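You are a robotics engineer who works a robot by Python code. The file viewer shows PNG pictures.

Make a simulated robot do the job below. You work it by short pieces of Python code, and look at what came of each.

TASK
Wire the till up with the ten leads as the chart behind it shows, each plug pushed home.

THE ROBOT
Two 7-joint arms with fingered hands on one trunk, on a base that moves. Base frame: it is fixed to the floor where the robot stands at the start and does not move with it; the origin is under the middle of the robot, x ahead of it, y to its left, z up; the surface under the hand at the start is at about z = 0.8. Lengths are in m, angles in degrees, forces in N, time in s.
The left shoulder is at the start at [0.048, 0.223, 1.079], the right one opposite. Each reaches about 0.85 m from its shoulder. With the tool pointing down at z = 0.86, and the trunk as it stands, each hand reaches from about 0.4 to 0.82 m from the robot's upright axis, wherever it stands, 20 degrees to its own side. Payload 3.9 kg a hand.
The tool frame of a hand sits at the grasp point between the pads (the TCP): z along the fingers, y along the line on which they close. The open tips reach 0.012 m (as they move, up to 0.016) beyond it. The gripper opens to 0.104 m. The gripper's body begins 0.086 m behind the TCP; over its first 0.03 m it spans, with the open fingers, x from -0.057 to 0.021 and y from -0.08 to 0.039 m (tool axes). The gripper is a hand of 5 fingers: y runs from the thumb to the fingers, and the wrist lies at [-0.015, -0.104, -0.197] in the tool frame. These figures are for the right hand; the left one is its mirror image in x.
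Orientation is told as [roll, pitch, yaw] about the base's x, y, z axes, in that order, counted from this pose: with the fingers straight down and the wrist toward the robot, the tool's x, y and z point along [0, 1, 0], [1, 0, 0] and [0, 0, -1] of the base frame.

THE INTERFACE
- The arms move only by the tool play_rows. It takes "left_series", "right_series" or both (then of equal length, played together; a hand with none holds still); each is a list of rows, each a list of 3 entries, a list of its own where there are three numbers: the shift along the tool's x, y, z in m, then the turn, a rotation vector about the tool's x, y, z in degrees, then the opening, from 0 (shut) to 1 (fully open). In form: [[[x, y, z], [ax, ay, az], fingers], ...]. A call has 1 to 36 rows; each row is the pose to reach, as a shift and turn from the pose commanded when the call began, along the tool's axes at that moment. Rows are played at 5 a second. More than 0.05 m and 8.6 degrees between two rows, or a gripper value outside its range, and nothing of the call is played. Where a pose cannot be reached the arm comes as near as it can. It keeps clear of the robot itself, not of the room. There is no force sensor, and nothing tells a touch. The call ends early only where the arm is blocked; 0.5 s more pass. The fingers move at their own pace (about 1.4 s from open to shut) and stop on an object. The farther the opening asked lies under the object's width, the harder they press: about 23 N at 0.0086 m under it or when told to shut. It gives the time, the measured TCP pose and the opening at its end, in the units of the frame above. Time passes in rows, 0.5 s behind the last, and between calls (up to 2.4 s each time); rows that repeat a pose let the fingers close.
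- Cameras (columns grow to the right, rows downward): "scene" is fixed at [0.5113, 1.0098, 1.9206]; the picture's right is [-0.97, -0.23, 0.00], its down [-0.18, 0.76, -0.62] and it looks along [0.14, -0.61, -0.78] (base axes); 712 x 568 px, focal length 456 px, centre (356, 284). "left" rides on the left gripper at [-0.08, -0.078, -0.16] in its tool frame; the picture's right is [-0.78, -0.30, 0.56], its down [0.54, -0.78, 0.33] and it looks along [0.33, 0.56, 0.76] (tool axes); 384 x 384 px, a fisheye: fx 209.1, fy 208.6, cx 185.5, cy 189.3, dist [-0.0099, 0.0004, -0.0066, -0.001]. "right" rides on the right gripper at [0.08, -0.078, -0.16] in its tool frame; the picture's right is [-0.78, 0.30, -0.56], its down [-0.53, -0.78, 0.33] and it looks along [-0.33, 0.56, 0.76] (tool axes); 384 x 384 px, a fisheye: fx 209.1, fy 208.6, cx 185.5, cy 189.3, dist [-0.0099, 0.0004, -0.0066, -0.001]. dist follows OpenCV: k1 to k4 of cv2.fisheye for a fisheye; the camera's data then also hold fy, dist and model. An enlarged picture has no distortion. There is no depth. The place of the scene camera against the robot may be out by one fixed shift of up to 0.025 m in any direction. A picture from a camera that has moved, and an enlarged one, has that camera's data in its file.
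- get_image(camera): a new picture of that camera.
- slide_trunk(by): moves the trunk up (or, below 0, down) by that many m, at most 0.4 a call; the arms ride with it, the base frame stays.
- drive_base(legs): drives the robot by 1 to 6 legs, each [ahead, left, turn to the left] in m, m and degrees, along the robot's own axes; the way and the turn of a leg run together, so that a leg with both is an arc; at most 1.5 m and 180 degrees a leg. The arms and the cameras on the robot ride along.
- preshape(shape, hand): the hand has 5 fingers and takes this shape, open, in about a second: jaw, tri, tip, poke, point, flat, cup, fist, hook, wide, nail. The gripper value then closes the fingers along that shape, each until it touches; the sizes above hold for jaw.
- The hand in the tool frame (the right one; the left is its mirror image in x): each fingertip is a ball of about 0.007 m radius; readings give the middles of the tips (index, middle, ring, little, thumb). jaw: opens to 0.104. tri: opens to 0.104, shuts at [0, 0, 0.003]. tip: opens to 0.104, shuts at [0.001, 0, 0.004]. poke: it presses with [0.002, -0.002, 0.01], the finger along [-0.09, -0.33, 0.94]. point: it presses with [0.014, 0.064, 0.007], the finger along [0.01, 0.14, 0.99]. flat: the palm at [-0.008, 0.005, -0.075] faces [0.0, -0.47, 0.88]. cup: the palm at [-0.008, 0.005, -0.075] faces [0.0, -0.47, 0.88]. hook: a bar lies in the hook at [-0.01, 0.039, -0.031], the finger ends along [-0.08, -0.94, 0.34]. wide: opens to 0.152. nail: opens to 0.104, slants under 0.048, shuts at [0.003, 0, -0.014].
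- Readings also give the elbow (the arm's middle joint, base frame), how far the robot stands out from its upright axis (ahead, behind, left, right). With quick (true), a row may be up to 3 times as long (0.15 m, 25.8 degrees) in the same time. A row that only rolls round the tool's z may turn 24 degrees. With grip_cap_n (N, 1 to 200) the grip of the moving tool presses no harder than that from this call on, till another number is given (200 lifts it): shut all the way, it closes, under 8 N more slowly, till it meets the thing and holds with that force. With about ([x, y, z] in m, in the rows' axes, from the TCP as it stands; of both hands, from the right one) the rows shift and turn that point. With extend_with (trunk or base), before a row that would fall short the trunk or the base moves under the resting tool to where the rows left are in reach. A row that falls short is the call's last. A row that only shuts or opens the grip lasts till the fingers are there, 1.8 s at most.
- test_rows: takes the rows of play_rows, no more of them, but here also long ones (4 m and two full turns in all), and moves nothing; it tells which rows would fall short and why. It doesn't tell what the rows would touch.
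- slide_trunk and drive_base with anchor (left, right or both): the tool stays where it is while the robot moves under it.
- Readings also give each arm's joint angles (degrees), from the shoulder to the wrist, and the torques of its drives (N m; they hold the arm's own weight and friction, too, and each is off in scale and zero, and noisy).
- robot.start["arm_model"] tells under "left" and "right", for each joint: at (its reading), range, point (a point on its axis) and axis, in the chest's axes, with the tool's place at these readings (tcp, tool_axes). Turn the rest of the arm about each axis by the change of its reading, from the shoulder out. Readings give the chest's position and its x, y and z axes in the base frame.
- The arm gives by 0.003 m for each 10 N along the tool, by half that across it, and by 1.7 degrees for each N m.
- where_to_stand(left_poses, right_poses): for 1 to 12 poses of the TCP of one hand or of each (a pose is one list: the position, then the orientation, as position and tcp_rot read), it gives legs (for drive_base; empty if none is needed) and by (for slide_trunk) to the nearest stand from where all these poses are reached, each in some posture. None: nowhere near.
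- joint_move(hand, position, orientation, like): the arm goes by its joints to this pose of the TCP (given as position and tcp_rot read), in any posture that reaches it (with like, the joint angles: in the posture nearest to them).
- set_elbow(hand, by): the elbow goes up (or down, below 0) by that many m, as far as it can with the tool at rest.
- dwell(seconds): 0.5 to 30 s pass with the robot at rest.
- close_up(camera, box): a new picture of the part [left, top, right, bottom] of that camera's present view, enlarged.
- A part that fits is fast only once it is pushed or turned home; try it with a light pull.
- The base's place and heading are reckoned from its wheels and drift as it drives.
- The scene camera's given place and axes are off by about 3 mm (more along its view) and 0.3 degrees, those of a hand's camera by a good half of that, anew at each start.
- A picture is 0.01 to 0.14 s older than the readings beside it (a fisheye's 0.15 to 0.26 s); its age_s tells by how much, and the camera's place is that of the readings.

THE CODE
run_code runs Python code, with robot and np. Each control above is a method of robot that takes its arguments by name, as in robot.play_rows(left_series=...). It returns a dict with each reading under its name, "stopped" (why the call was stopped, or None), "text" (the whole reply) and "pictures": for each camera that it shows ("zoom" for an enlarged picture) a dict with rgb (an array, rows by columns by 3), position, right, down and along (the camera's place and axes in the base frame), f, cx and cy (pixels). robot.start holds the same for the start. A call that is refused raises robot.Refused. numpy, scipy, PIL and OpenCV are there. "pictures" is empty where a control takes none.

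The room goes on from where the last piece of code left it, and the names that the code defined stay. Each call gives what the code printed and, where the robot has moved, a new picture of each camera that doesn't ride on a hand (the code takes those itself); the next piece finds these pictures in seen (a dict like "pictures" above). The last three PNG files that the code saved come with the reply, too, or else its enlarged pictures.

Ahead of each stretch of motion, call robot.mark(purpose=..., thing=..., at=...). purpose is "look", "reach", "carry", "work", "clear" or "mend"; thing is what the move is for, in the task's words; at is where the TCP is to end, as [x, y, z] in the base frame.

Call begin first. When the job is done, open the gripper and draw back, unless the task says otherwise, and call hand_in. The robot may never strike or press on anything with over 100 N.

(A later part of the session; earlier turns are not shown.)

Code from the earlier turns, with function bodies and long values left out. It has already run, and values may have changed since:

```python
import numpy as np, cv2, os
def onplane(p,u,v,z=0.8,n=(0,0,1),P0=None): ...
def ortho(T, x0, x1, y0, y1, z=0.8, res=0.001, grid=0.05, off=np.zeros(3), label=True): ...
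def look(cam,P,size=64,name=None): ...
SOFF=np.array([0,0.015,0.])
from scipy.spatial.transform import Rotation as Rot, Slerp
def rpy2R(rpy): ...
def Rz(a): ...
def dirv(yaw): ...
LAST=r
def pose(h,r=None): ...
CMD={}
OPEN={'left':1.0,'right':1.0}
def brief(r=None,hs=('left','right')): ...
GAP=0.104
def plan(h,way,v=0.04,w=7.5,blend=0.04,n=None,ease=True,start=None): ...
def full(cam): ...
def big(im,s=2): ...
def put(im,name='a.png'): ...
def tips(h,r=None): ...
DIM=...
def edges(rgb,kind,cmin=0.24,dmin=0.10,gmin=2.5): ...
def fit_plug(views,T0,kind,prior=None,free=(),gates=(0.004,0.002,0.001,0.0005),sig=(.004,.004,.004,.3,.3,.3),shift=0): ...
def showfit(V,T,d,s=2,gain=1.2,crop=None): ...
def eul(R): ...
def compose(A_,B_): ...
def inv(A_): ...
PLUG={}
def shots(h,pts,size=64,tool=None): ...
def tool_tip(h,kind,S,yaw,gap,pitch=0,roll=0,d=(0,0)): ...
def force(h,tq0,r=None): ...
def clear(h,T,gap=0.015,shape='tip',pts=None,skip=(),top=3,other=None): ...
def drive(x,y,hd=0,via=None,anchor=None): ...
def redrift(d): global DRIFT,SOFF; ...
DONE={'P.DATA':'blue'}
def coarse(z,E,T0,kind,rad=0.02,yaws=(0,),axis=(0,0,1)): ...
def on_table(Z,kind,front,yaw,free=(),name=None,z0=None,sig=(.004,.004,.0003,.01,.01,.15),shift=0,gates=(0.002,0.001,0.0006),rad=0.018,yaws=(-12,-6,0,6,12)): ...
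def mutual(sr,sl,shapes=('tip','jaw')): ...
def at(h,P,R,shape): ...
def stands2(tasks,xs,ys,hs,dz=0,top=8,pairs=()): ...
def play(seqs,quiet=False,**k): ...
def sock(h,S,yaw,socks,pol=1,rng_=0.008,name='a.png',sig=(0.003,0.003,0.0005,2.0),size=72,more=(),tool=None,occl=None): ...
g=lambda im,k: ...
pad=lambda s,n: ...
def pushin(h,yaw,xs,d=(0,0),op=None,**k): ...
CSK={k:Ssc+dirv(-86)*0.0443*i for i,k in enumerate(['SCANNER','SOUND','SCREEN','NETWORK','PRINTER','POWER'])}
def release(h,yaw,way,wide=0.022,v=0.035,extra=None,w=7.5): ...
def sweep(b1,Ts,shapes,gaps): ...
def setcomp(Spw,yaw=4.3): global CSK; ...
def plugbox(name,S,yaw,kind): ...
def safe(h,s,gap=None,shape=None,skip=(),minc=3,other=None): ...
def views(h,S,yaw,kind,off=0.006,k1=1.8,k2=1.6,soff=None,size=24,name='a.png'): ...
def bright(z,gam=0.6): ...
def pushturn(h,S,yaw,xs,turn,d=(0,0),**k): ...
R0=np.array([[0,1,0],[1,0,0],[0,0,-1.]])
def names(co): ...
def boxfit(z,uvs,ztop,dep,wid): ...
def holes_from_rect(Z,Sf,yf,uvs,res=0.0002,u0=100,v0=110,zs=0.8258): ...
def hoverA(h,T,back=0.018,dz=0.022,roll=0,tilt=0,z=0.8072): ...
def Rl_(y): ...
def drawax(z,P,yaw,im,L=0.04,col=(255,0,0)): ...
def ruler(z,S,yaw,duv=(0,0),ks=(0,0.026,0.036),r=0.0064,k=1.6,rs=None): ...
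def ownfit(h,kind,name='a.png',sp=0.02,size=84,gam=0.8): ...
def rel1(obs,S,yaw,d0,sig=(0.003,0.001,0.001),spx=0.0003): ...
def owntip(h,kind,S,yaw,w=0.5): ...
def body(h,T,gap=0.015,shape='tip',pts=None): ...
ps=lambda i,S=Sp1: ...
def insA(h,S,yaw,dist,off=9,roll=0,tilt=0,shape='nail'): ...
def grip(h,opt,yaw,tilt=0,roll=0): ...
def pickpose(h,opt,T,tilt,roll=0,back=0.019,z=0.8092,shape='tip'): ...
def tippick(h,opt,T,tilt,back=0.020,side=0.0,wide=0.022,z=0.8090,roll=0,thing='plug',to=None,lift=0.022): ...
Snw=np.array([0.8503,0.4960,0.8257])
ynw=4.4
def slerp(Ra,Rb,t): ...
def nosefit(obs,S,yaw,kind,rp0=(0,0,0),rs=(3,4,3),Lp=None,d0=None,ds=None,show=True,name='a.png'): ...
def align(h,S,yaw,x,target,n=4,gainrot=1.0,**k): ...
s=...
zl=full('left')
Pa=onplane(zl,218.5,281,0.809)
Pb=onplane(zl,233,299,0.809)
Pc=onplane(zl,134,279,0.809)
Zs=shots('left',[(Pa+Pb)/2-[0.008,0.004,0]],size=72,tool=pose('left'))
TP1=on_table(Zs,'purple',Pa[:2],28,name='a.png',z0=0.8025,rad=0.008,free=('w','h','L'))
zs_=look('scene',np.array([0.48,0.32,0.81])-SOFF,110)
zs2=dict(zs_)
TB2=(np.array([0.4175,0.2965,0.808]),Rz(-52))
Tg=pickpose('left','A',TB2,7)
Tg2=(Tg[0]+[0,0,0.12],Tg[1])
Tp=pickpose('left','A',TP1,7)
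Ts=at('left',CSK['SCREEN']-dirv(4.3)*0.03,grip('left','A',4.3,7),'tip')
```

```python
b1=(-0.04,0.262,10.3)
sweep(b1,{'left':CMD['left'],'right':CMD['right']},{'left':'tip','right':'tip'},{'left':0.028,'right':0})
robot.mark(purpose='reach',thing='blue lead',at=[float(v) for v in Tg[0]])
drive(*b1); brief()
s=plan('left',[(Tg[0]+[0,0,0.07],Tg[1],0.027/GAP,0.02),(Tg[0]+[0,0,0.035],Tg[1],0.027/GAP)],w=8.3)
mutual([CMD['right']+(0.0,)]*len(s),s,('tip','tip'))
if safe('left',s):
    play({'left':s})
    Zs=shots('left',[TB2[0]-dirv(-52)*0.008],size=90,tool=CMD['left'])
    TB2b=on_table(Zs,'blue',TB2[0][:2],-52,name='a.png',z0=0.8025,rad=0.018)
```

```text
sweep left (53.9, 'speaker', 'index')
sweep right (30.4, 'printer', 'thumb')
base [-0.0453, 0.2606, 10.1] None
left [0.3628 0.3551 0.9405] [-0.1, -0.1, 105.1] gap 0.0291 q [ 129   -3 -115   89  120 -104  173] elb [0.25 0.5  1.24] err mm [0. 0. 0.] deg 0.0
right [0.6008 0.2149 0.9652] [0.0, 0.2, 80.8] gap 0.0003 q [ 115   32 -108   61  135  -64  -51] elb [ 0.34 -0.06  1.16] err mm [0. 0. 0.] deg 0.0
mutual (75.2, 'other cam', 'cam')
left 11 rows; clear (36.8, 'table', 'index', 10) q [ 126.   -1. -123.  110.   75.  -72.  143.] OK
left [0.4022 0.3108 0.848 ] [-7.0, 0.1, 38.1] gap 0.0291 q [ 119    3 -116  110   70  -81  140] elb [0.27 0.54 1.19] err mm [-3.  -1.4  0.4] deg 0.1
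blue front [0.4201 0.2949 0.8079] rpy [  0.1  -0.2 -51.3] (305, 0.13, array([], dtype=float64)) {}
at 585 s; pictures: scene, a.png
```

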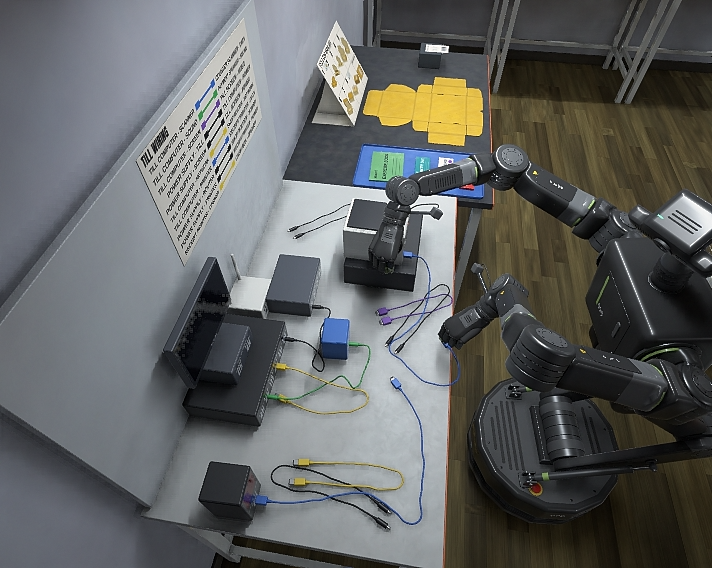

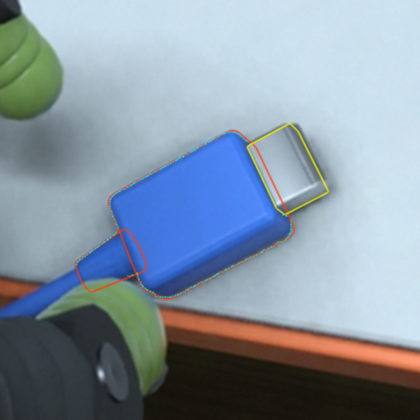

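```python
tippick('left','A',TB2b,7,back=0.0195,wide=0.026,thing='blue lead',to=CSK['PRINTER']-dirv(4.4)*0.02)
def ownfit(h,kind,name='a.png',sp=0.015,sr=0.015,size=84,gam=0.8):
    tool=CMD[h]; Tb=compose(tool,PLUG[h]); ft=np.array(LAST[h+'_fingertips']); pin=(ft[0]+ft[4])/2
    zo=shots(h,[Tb[0]-Tb[1][:,0]*0.009],size=size,tool=tool)[0]
    if zo['rgb'].mean()<110: zo=dict(zo); zo['rgb']=(255*(zo['rgb']/255.)**gam).astype(np.uint8)
    d=DIM[kind]; V=[(zo,edges(zo['rgb'],kind))]
    T0=coarse(*V[0],Tb,kind,0.005,(-8,-4,0,4,8))
    pw=tool[0]+tool[1]@pin; Rn=Tb[1]
    def prior(T):
        m=T[1].T@(pw-T[0]); e=Rot.from_matrix(Rn.T@T[1]).as_rotvec()
        return np.array([m[1]/0.0004,e[0]/sr*3,e[1]/sp*3])
    T,d,V,q=fit_plug(V,T0,kind,prior=prior,sig=(0.002,0.002,0.001,sr,sp,0.1),free=(),shift=0,gates=(0.002,0.001,0.0006))
    PLUG[h]=compose(inv(tool),T); print(kind,'front',T[0],'rpy',eul(T[1]),q[:2],'pinch in plug frame',np.round(PLUG[h][1].T@(pin-PLUG[h][0])*1000,1))
    if name: put(showfit(V,T,d,crop=480),name)
    return T
T=ownfit('left','blue')
```

```text
down: force [-2.5 -0.5  2.6] tips z [0.8094 0.8098] lag [-0.9  0.1  0.1]
gap 0.011 [-0.001, 0.0132, 0.0043] [-0.0001, -0.0144, 0.0027]
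blue front [0.4183 0.2954 0.8289] rpy [  0.1  -0.2 -53.2] (280, 0.19) pinch in plug frame [-17.9  -0.    2.2]
at 592 s; pictures: scene, a.png
```

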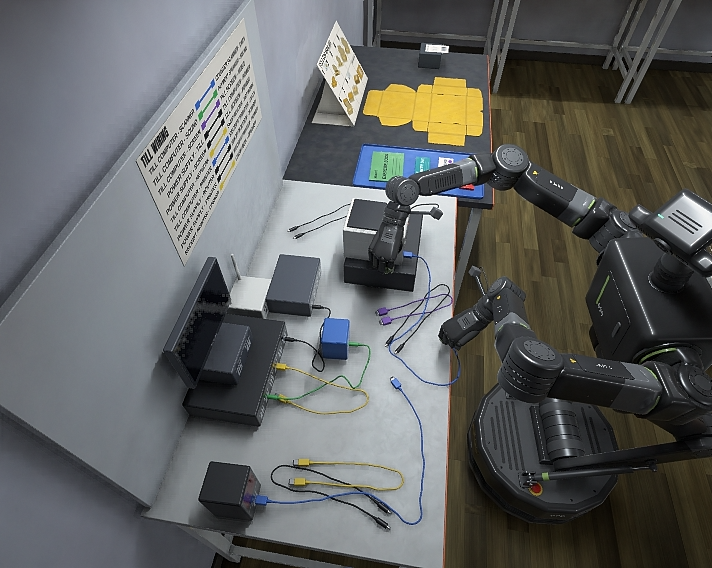

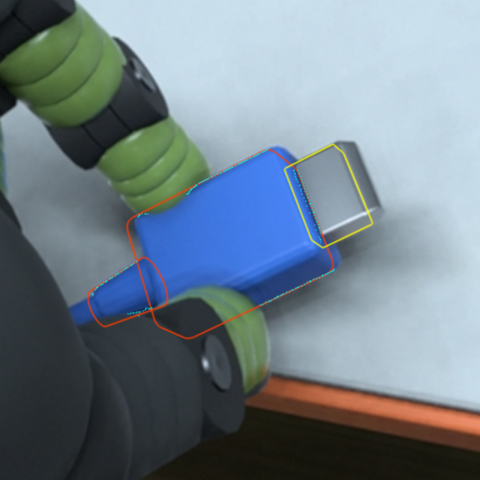

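```python
p,R=CMD['left']
Spr=CSK['PRINTER'].copy()
robot.mark(purpose='carry',thing='blue lead',at=[float(x) for x in Spr-dirv(4.4)*0.04])
Rg=lambda y:grip('left','A',y,7)
s=plan('left',[(p+[0,0.01,0.10],Rg(-50),0.0,0.04),(np.array([0.42,0.45,1.08]),Rg(-20),0.0,0.08),(np.array([0.44,0.66,1.06]),Rg(10),0.0,0.05),(np.array([0.46,0.62,0.965]),Rg(10),0.0)])
b1=(0.24,0.225,10.3)
sweep(b1,{'left':s[-1][:2],'right':CMD['right']},{'left':'tip','right':'tip'},{'left':0.011,'right':0})
mutual([CMD['right']+(0.0,)]*len(s),s,('tip','tip'))
if safe('left',s,gap=0.011):
    play({'left':s})
    zs_=look('scene',np.array([0.5,0.35,0.85])-SOFF,240); put(g(zs_['rgb'],1.2),'b.png')
```

```text
sweep left (126.6, 'comp', 'thumb')
sweep right (26.4, 'printer', 'thumb')
mutual (93.6, 'other cam', 'cam')
left 17 rows; clear (38.9, 'table', 'index', 0) q [ 123.   32. -115.   88.   84. -105.  140.] OK
left [0.4579 0.6199 0.9645] [-7.2, -0.1, 99.9] gap 0.011 q [ 130   28 -124   88   90  -99  141] elb [0.19 0.68 1.23] err mm [-2.1 -0.1 -0.5] deg 0.2
at 598 s; pictures: scene, b.png
```

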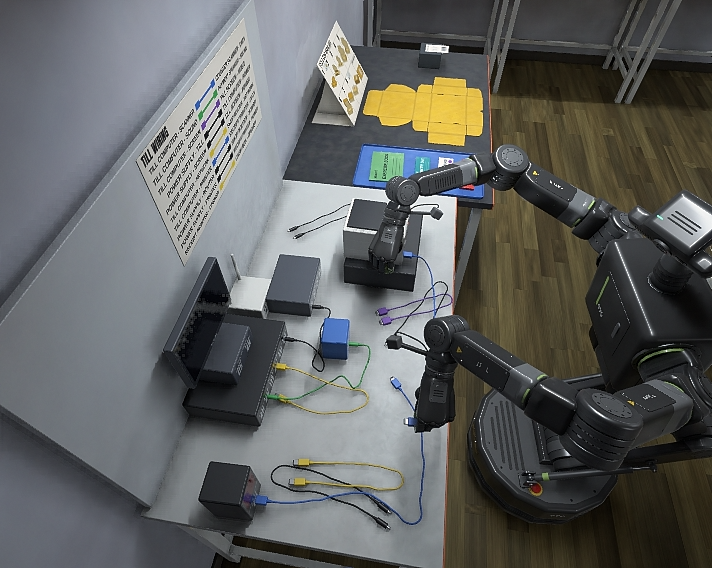

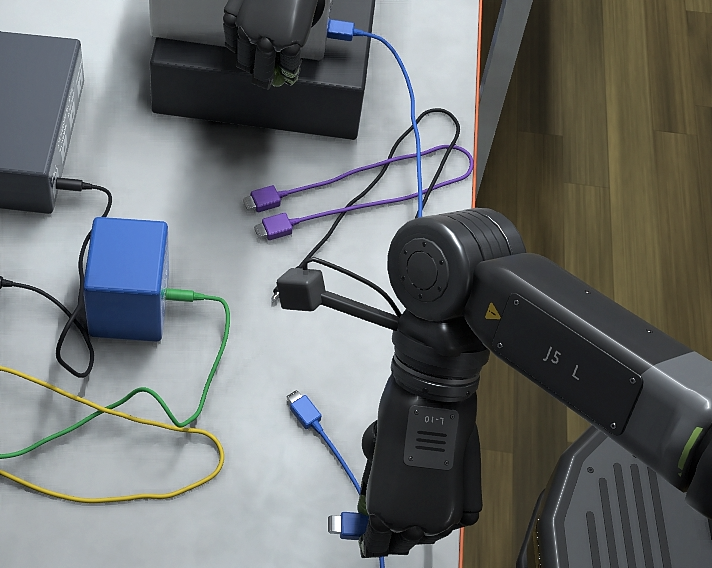

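```python
drive(*b1); brief()
zr=shots('right',[CSK['PRINTER']],size=80,tool=pose('right'))[0]
zs_=look('scene',np.array([0.62,0.38,0.85])-SOFF,240); put(g(zs_['rgb'],1.2),'b.png')
def handscene(h):
    """offset of believed frame against the scene camera, from the held plug or fingertips is done by hand"""
    pass
try:
    Sx,yx,Z=sock('left',CSK['SCREEN'],4.3,[(-0.0886,'blue'),(0,'purple'),(0.0886,'blue')],rng_=0.015,tool=pose('left'),name='a.png'); print(Sx-CSK['SCREEN'])
except Exception as e: print(e)
```

```text
base [0.244, 0.2244, 10.8] None
left [0.7448 0.5893 0.9637] [-7.2, -0.1, 100.2] gap 0.0107 q [ 130   28 -124   88   90  -99  141] elb [0.47 0.65 1.23] err mm [0. 0. 0.] deg 0.0
right [0.8904 0.1852 0.9642] [-0.1, 0.1, 81.2] gap 0.0003 q [ 115   32 -108   61  134  -64  -50] elb [ 0.63 -0.08  1.16] err mm [0. 0. 0.] deg 0.0
face [0.8455 0.5421 0.8261] yaw 4.5 moved mm [ 0.2  0.3 -0.4] n 447 rms 0.16
[-0.0008  0.0023 -0.0004]
at 606 s; pictures: scene, b.png, a.png
```

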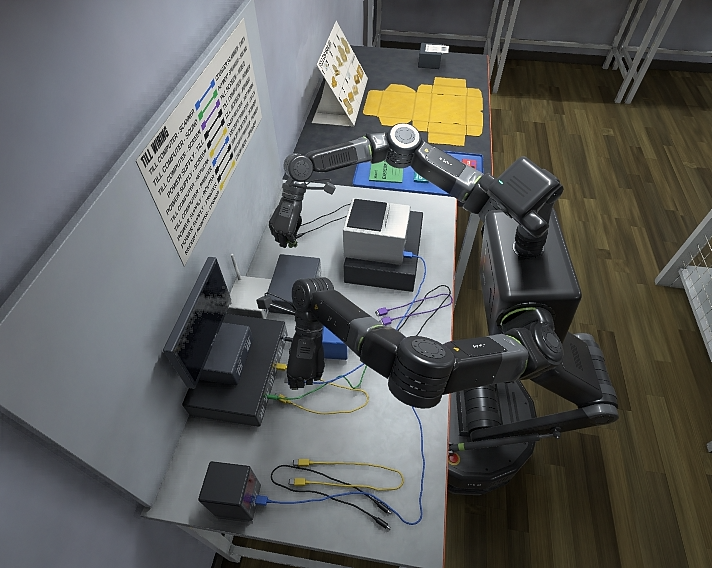

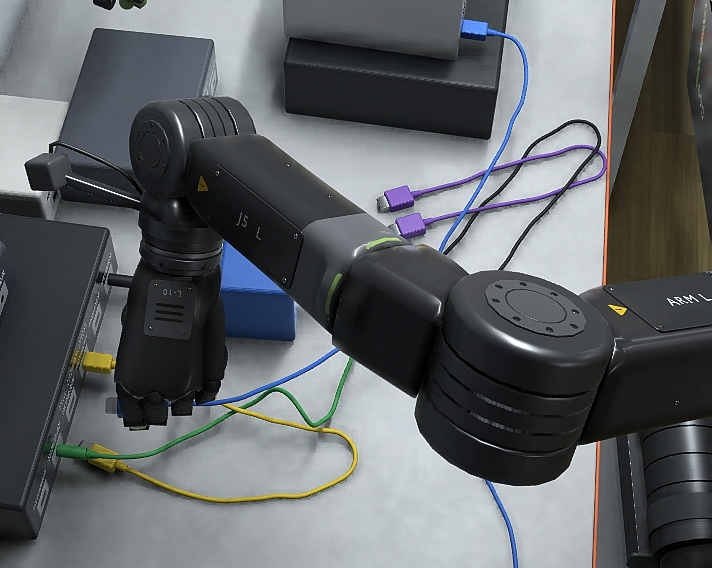

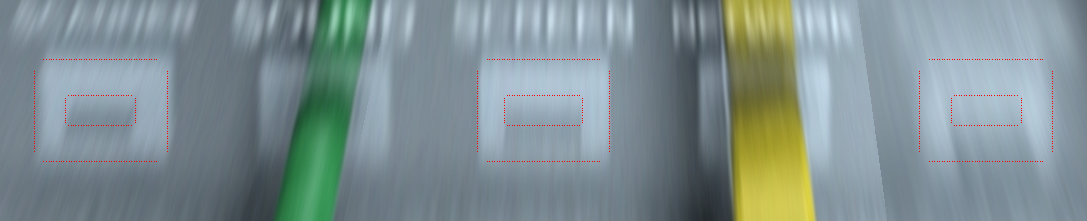

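```python
redrift(Sx-CSK['SCREEN']); setcomp(Sx-dirv(94.4)*0.0443*3,4.4)
for k in CSK: CSK[k][2]=0.8257
Spr=CSK['PRINTER'].copy(); ypc=4.4; DIM['blue']['Ln']=0.009
Tt=tool_tip('left','blue',Spr,ypc,0.0115); print(eul(Tt[1]@R0.T),clear('left',tool_tip('left','blue',Spr,ypc,-0.009),0.011,'tip',top=4))
s=plan('left',[(np.array([0.80,0.53,0.945]),Tt[1],0.0,0.03),(Tt[0]+[0,0,0.06],Tt[1],0.0,0.025),(Tt[0],Tt[1],0.0)])
sr=plan('right',[(np.array([0.885,0.15,0.965]),rpy2R([0,0,81]),0.0)],n=len(s))
mutual(sr,s,('tip','tip'))
if safe('left',s,gap=0.011) and safe('right',sr):
    play({'left':s,'right':sr})
    V=views('left',Spr,ypc,'blue',off=0.014)
```

```text
drift now [-0.0105  0.0024  0.    ]
[-6.8  0.1 96.3] [(7.3, 'comp', 'index'), (7.8, 'pl_net', 'index'), (11.5, 'pl_pcpower', 'thumb'), (20.4, 'table', 'index')]
mutual (127.1, 'other wrist', 'index')
left 8 rows; clear (8.0, 'pl_net', 'index', 7) q [ 110.    4. -124.   66.   89.  -92.  146.] OK
right 8 rows; clear (78.1, 'printer', 'arm', 0) q [ 116.   37. -108.   64.  134.  -65.  -52.] OK
left [0.8123 0.4522 0.8328] [-6.6, 0.2, 96.2] gap 0.0096 q [ 108    5 -121   66   86  -94  146] elb [0.56 0.53 1.13] err mm [-0.7  0.9  1.5] deg 0.2
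right [0.8846 0.1512 0.9647] [0.0, 0.1, 81.2] gap 0.0003 q [ 115   37 -107   64  133  -66  -52] elb [ 0.62 -0.11  1.16] err mm [-0.4  1.2 -0.3] deg 0.2
at 613 s; pictures: scene, a.png
```

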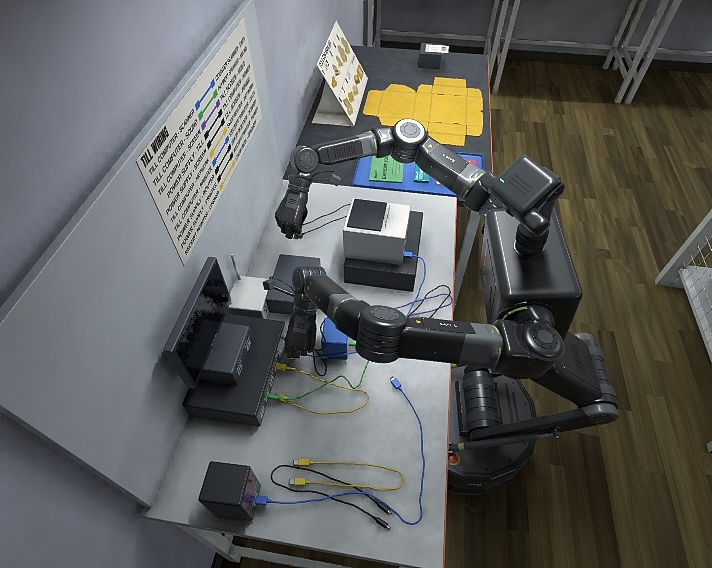

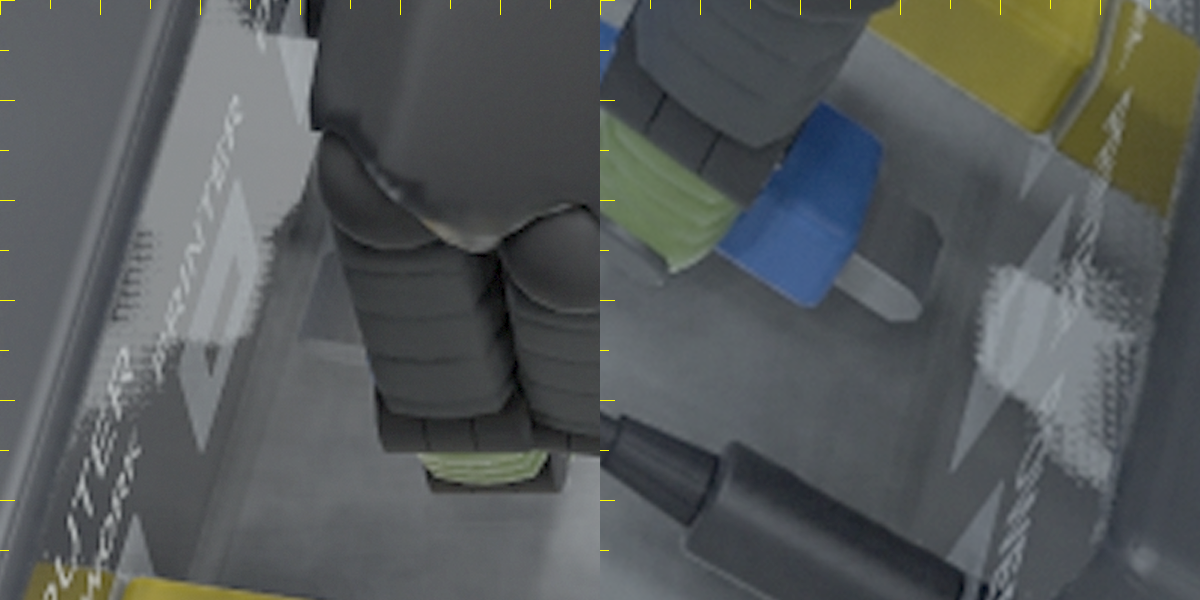

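```python
x=nosefit([(V[0],(220,314.5),[((1,1,1),(318,343)),((1,1,-1),(317,362))]),
 (V[1],(412,332.5),[((1,1,1),(330,212)),((1,-1,1),(312,288)),((0,-1,1),(253,253)),((1,-1,-1),(293,321)),((0,-1,-1),(235,287))])],Spr,ypc,'blue',rs=(3,5,3))
T=ownfit('left','blue',name='b.png',sp=0.06)
```

```text
prism front (in,left,up) mm [-12.6  -1.8   2.1] rpy [-1.6 -2.5  0.8] +- [0.1 0.2 0.2 1.7 1.4 0.9] dims [6.7 6.  2.4] rms px 1.0
blue front [0.8328 0.4516 0.8253] rpy [ 0.  -0.   2.4] (286, 0.16) pinch in plug frame [-19.3  -0.5   2.8]
at 615 s; pictures: a.png, b.png
```

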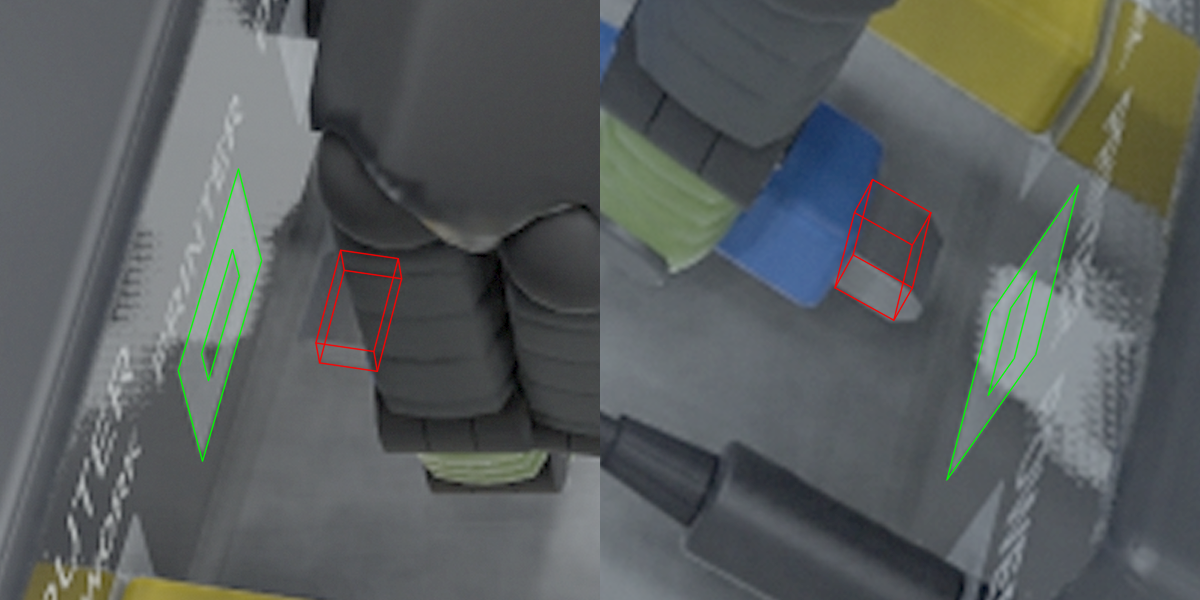

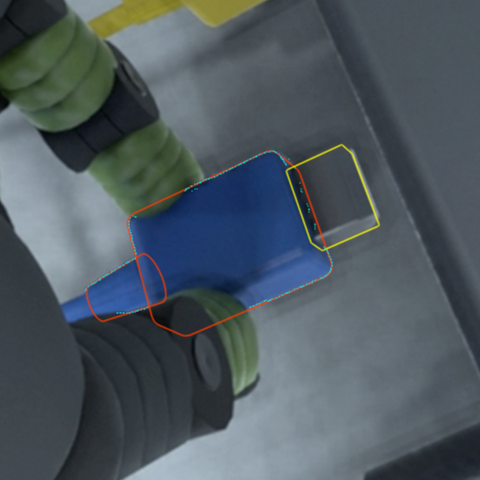

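```python
x[3:6]=(-0.8,-1.8,-0.5)
robot.mark(purpose='work',thing='blue lead',at=[float(x) for x in CMD['left'][0]+dirv(ypc)*0.02])
tqA=np.array(LAST['left_joint torques'])
align('left',Spr,ypc,x,(-5,0,0))
V=views('left',Spr,ypc,'blue',off=0.008)
```

```text
left [0.8205 0.4537 0.8316] [-5.1, -1.0, 96.6] gap 0.0096 q [ 107    3 -121   61   86  -95  143] elb [0.57 0.52 1.13] err mm [-0.1  0.3  1.4] deg 0.3
at 618 s; pictures: scene, a.png
```

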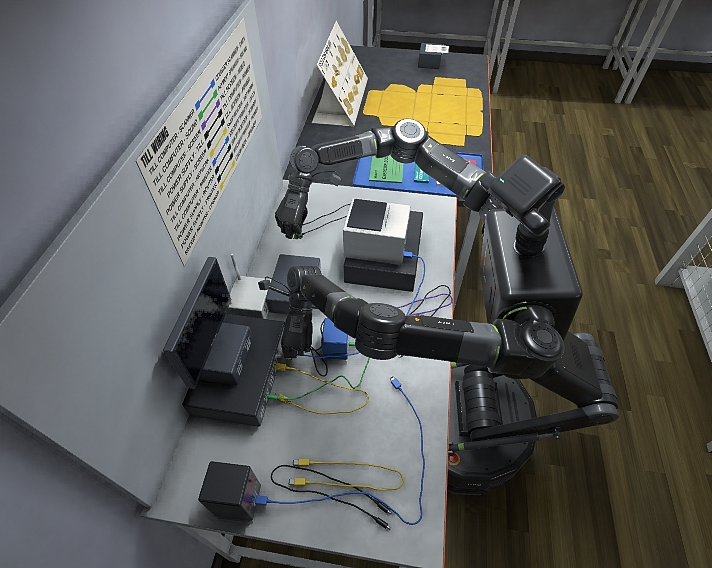

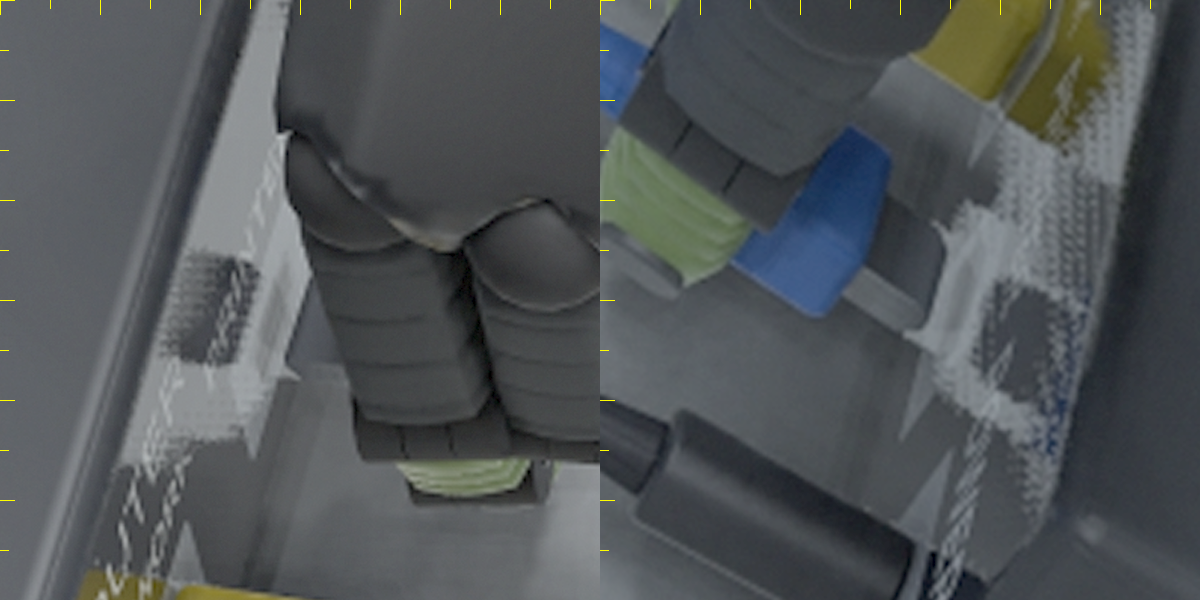

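```python
x=nosefit([(V[0],(271,321.5),[((1,1,1),(303,364)),((1,1,-1),(303,381))]),
 (V[1],(363,301.5),[((1,1,1),(337,226)),((1,-1,1),(320,303)),((0,-1,1),(261,263)),((1,-1,-1),(303,333)),((0,-1,-1),(242,297))])],Spr,ypc,'blue',rs=(2,2,2),name='b.png')
if abs(x[1])<1 and abs(x[2])<1:
    pA=pose('left')[0].copy()
    pushin('left',ypc,[0.003,0.006,0.009,0.012,0.014],d=(-x[1]*0.001,-x[2]*0.001))
    V=views('left',Spr,ypc,'blue',off=0.008)
```

```text
prism front (in,left,up) mm [-5.  -0.3 -0.2] rpy [-1.9 -0.8  1. ] +- [0.1 0.2 0.2 1.4 1.2 0.9] dims [7.1 6.  2.3] rms px 1.4
force [10.6 -3.9 -1.7] moved mm [11.6  3.6  0.6] lag mm [-2.5  3.6  1.9] tips [0.0, 0.0124, 0.0042] [0.0037, -0.0118, 0.0021]
at 623 s; pictures: scene, b.png, a.png
```

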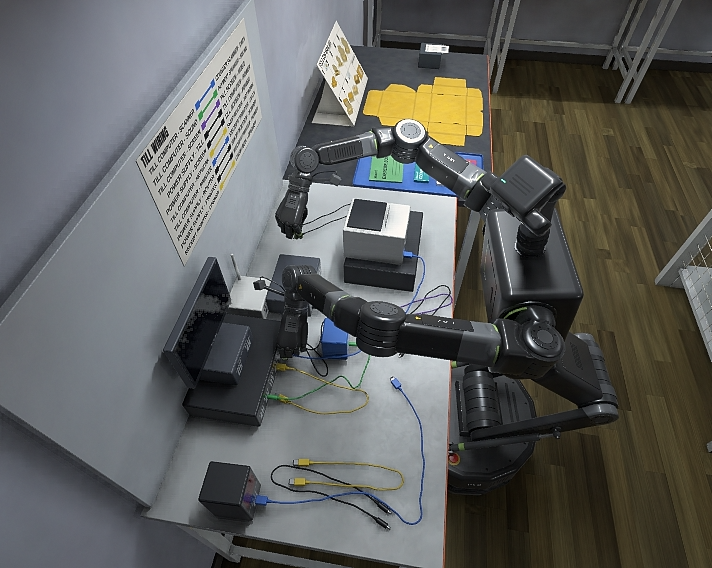

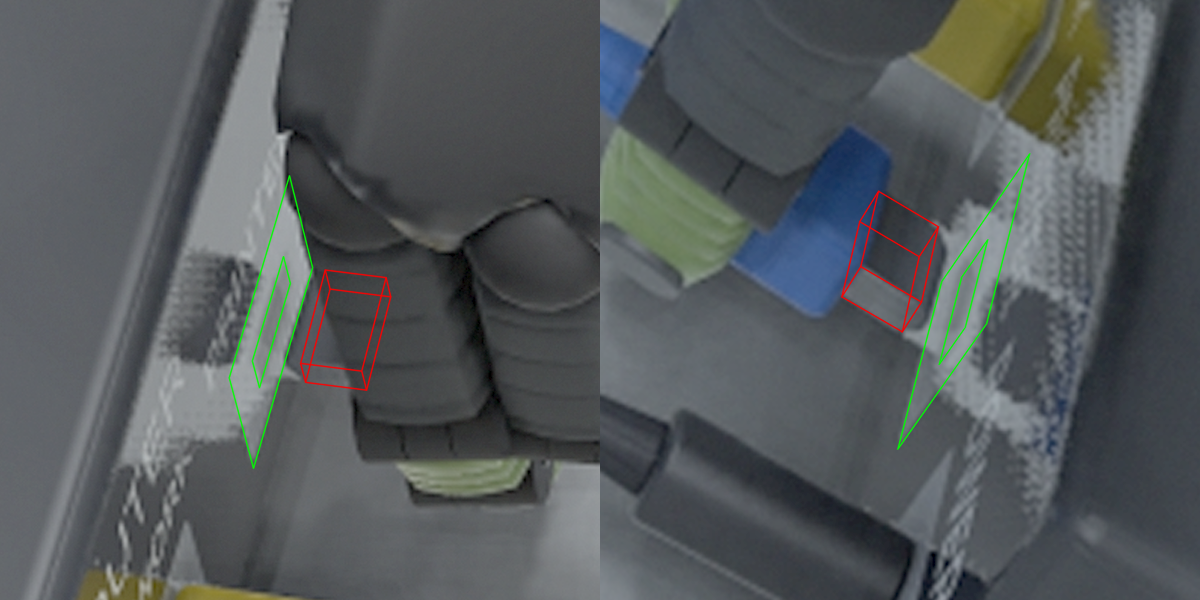

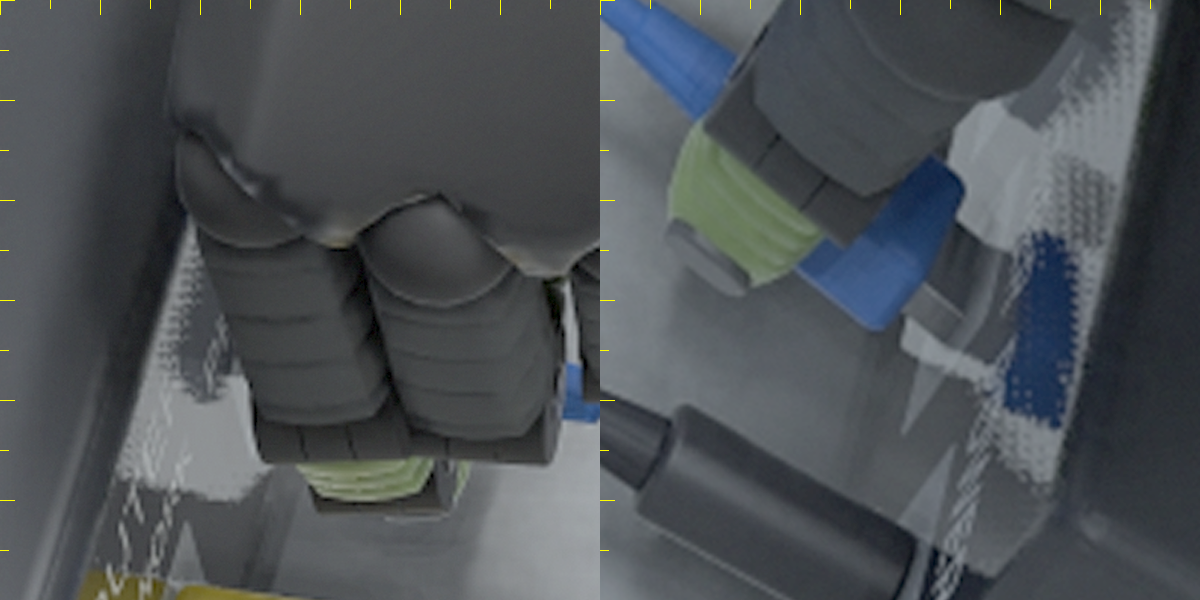

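```python
pushturn('left',Spr,ypc,[0.003,0.006,0.008],4,d=(-0.0005,-0.0007))
print('total',np.round(Rz(ypc).T@force('left',tqA),1))
V=views('left',Spr,ypc,'blue',off=0.008)
```

```text
force [ 3.9 -0.9 -0.3] moved mm [ 6.7 -0.8 -1.3] lag mm [-3.5  4.7  1.3] tips [0.0, 0.0124, 0.0042] [0.009, -0.0091, 0.0004]
total [14.9 -3.9 -1.9]
at 627 s; pictures: scene, a.png
```

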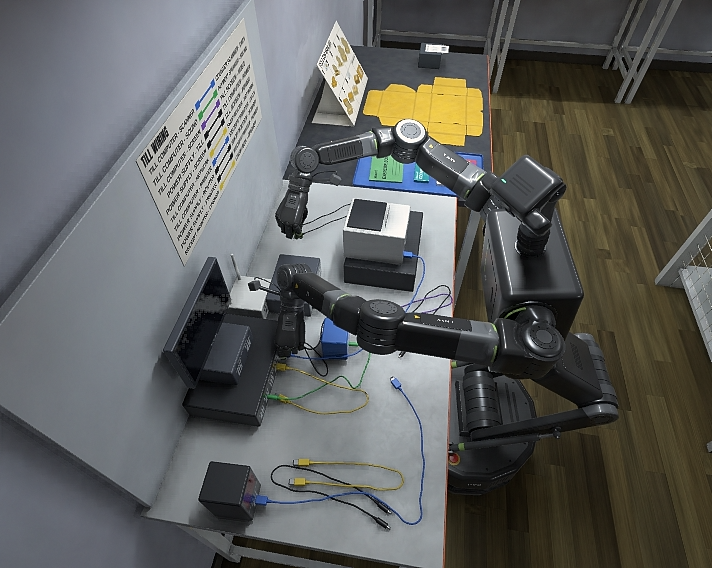

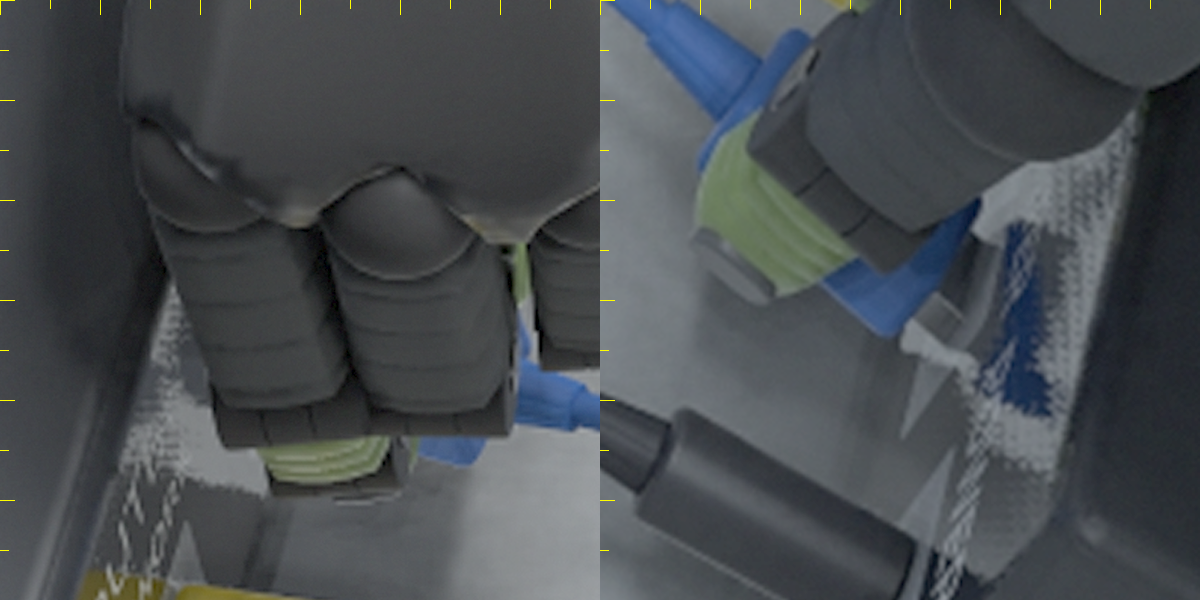

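```python
Q_=Rz(ypc); Rn=Rz(6)@rpy2R([-5.1,-1.0,96.6])
pn=np.array([0.8206,0.4534,0.8302])+Q_@np.array([-0.0068,0.0025,-0.0015])
pa=pose('left')[0]; p,R=CMD['left']; o=0.026/GAP
p0=pa+Q_@np.array([-0.001,-0.001,-0.0005])
play({'left':[(p0,R,0.0),(p0,R,o),((p0+pn)/2,slerp(R,Rn,0.5),o),(pn,Rn,o)]},quiet=True)
V=views('left',Spr,ypc,'blue',off=0.020,name='b.png'); T=ownfit('left','blue',name='a.png',sp=0.05) if False else None
zo=shots('left',[Spr-dirv(ypc)*0.026],size=84,tool=CMD['left'])[0]; put(big(bright(zo)['rgb'],2),'a.png'); print(tips('left')[[0,4]],[np.round(Q_.T@(t-Spr)*1000,1) for t in tips('left')[[0,4]]])
```

```text
[[0.8101 0.4771 0.8259]
 [0.8188 0.4372 0.8256]] [array([-40.3,  26.6,   0.2]), array([-34.6, -13.9,  -0.1])]
at 633 s; pictures: scene, b.png, a.png
```

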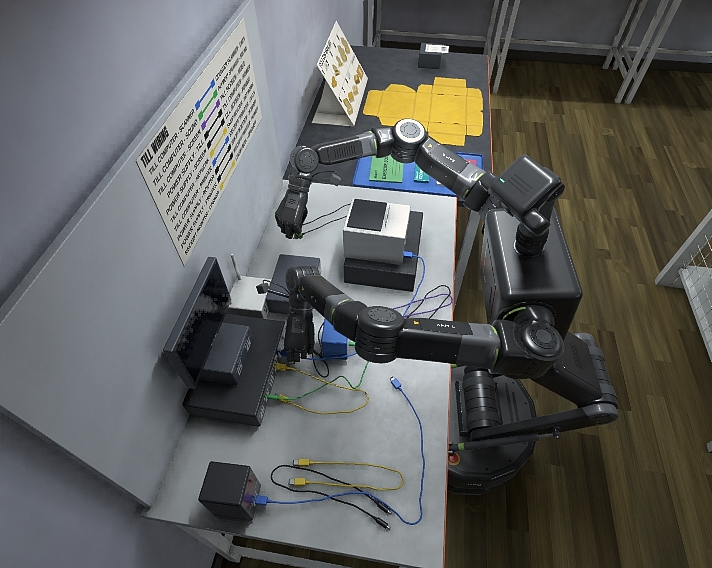

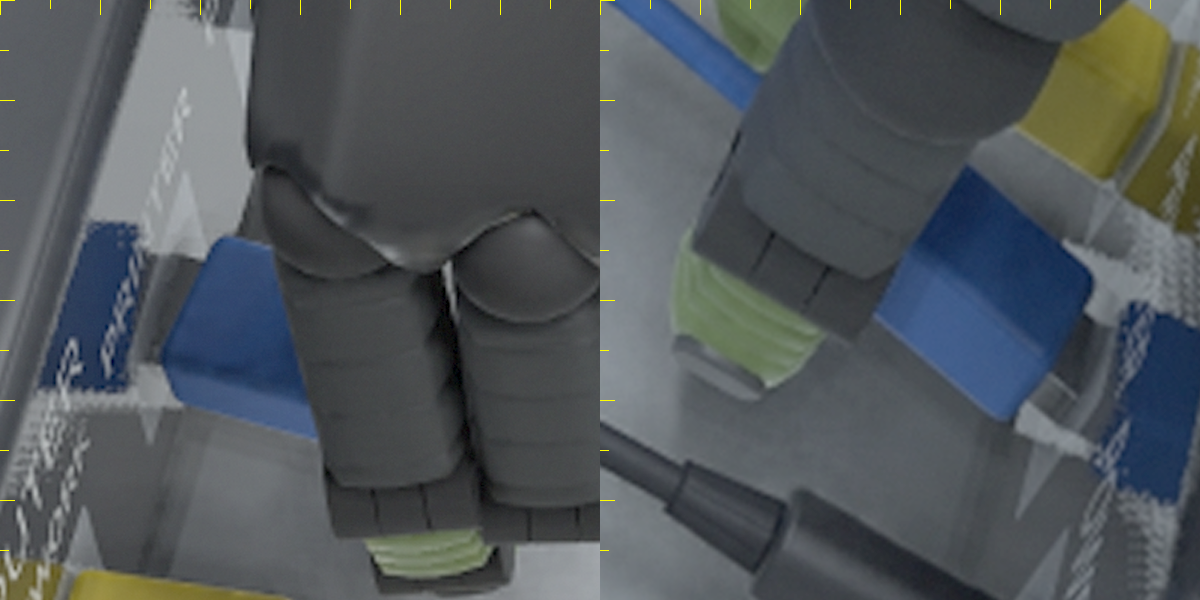

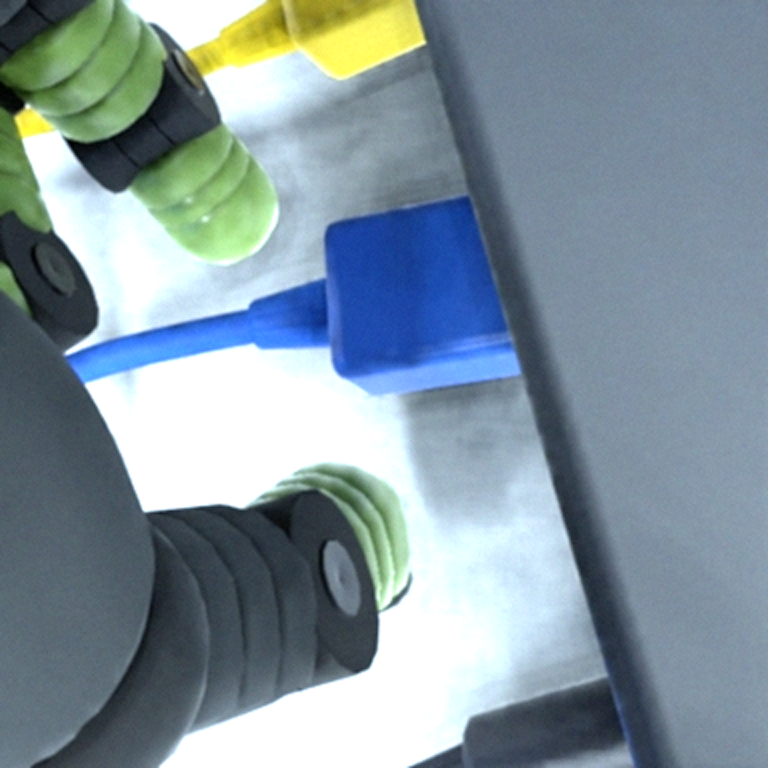

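```python
p,R=CMD['left']; pb=p+Q_@np.array([-0.0025,0.0005,0])
play({'left':[(pb,R,o),(pb,R,0.004/GAP)]},quiet=True); print([np.round(Q_.T@(t-Spr)*1000,1) for t in tips('left')[[0,4]]])
tqA=np.array(LAST['left_joint torques'])
p,R=CMD['left']
play({'left':[(p+Q_@np.array([a,b,0]),R,OPEN['left']) for a,b in ((0.002,-0.0015),(0.004,-0.003),(0.007,-0.004),(0.010,-0.0045),(0.013,-0.0045))]},quiet=True)
print('total',np.round(Q_.T@force('left',tqA),1),[np.round(Q_.T@(t-Spr)*1000,1) for t in tips('left')[[0,4]]],np.round(Q_.T@(pose('left')[0]-CMD['left'][0])*1000,1))
V=views('left',Spr,ypc,'blue',off=0.014,name='b.png')
```

```text
[array([-39.9,  14.3,   1.4]), array([-38.6,  -4.8,   2.2])]
total [ 9.4 -0.5 -0.6] [array([-30.6,  11.3,  -0.2]), array([-31.4,  -7.7,   4.1])] [-2.1  0.4  2.4]
at 640 s; pictures: scene, b.png
```

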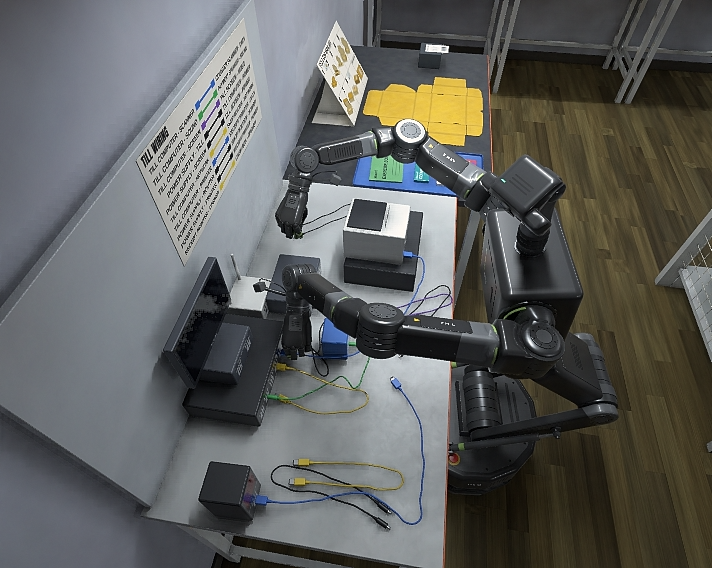

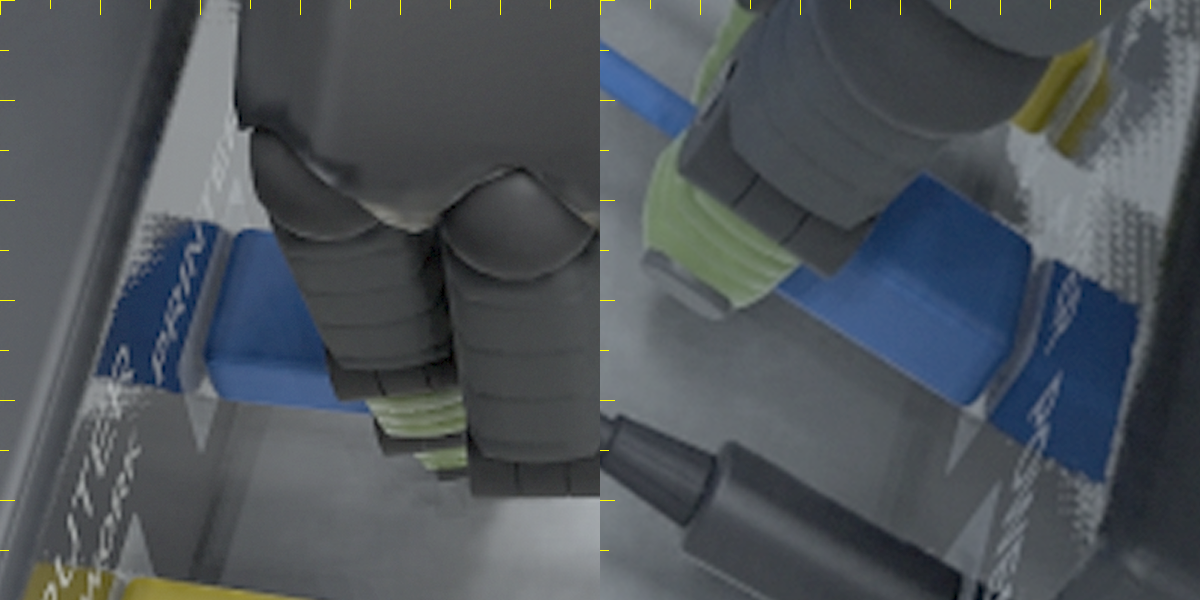

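```python
pushin('left',ypc,[0.002,0.004,0.0055],d=(0,-0.0005))
print('total',np.round(Q_.T@force('left',tqA),1))
V=views('left',Spr,ypc,'blue',off=0.014,name='b.png')
```

```text
force [10.2  0.4  0.1] moved mm [-0.1  0.4 -3.2] lag mm [-7.7  0.8 -0.3] tips [-0.0001, 0.0108, 0.0058] [0.0041, -0.008, 0.0022]
total [19.6 -0.  -0.4]
at 644 s; pictures: scene, b.png
```

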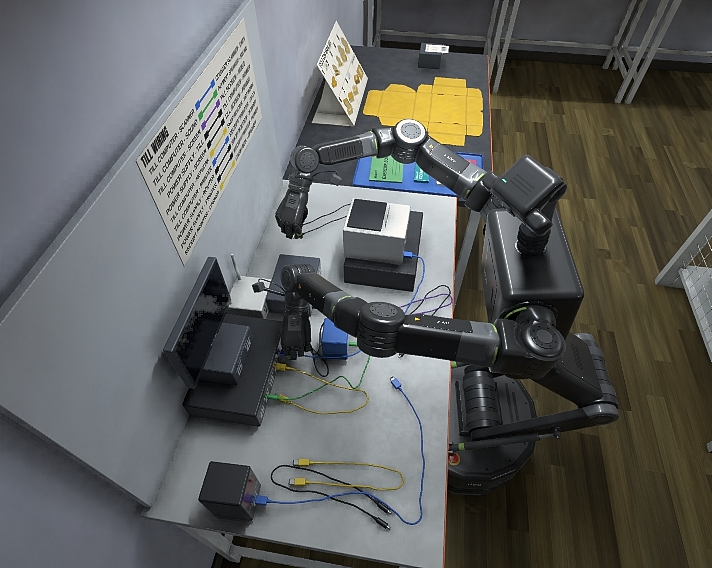

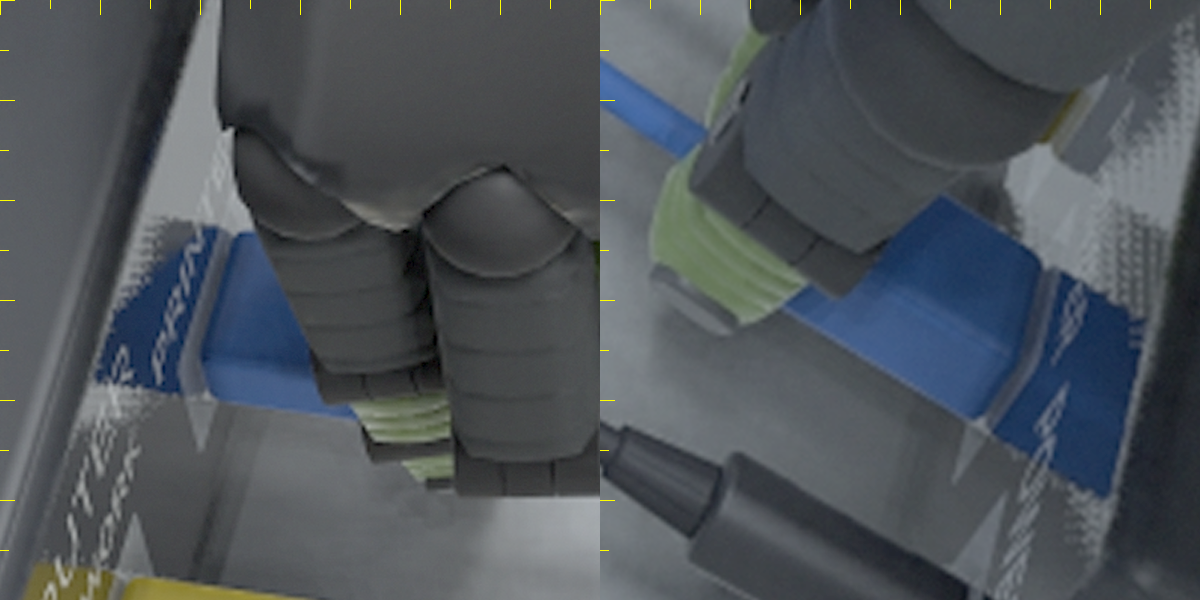

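```python
robot.mark(purpose='clear',thing='blue lead',at=[0.63,0.30,0.95])
s=release('left',ypc,[(np.array([0.805,0.455,0.93]),Rl_(100),0.022/GAP,0.02),(np.array([0.73,0.44,0.965]),Rl_(100),0.028/GAP,0.03),(np.array([0.63,0.42,0.95]),Rl_(105),0.028/GAP)],wide=0.018)
b1=(0.255,0.105,10.5)
sweep(b1,{'left':s[-1][:2],'right':CMD['right']},{'left':'tip','right':'tip'},{'left':0.028,'right':0})
if safe('left',s,minc=1):
    play({'left':s})
    V2=views('left',Spr,ypc,'blue',off=0.010,name='a.png')
    robot.mark(purpose='reach',thing='purple lead',at=[0.586,0.27,0.81])
    drive(*b1); brief()
    put(g(big(full('left')['rgb'],2),1.2),'b.png')
```

```text
sweep left (57.5, 'speaker', 'thumb')
sweep right (83.0, 'psu', 'index')
left 13 rows; clear (3.3, 'pl_net', 'index', 1) q [ 133.   13. -120.  104.  115. -101.  169.] OK
left [0.6313 0.4207 0.9523] [0.0, -0.2, 104.8] gap 0.028 q [ 136   12 -121  104  117 -100  168] elb [0.5  0.55 1.27] err mm [1.3 0.7 2.3] deg 0.3
base [0.2579, 0.108, 10.3] None
left [0.6423 0.2963 0.9525] [0.2, -0.3, 104.4] gap 0.028 q [ 136   12 -121  104  118 -100  168] elb [0.51 0.43 1.27] err mm [0. 0. 0.] deg 0.0
right [0.8963 0.0245 0.9646] [0.0, 0.0, 80.9] gap 0.0003 q [ 115   37 -107   64  133  -66  -52] elb [ 0.64 -0.24  1.15] err mm [0. 0. 0.] deg 0.0
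at 651 s; pictures: scene, a.png, b.png
```

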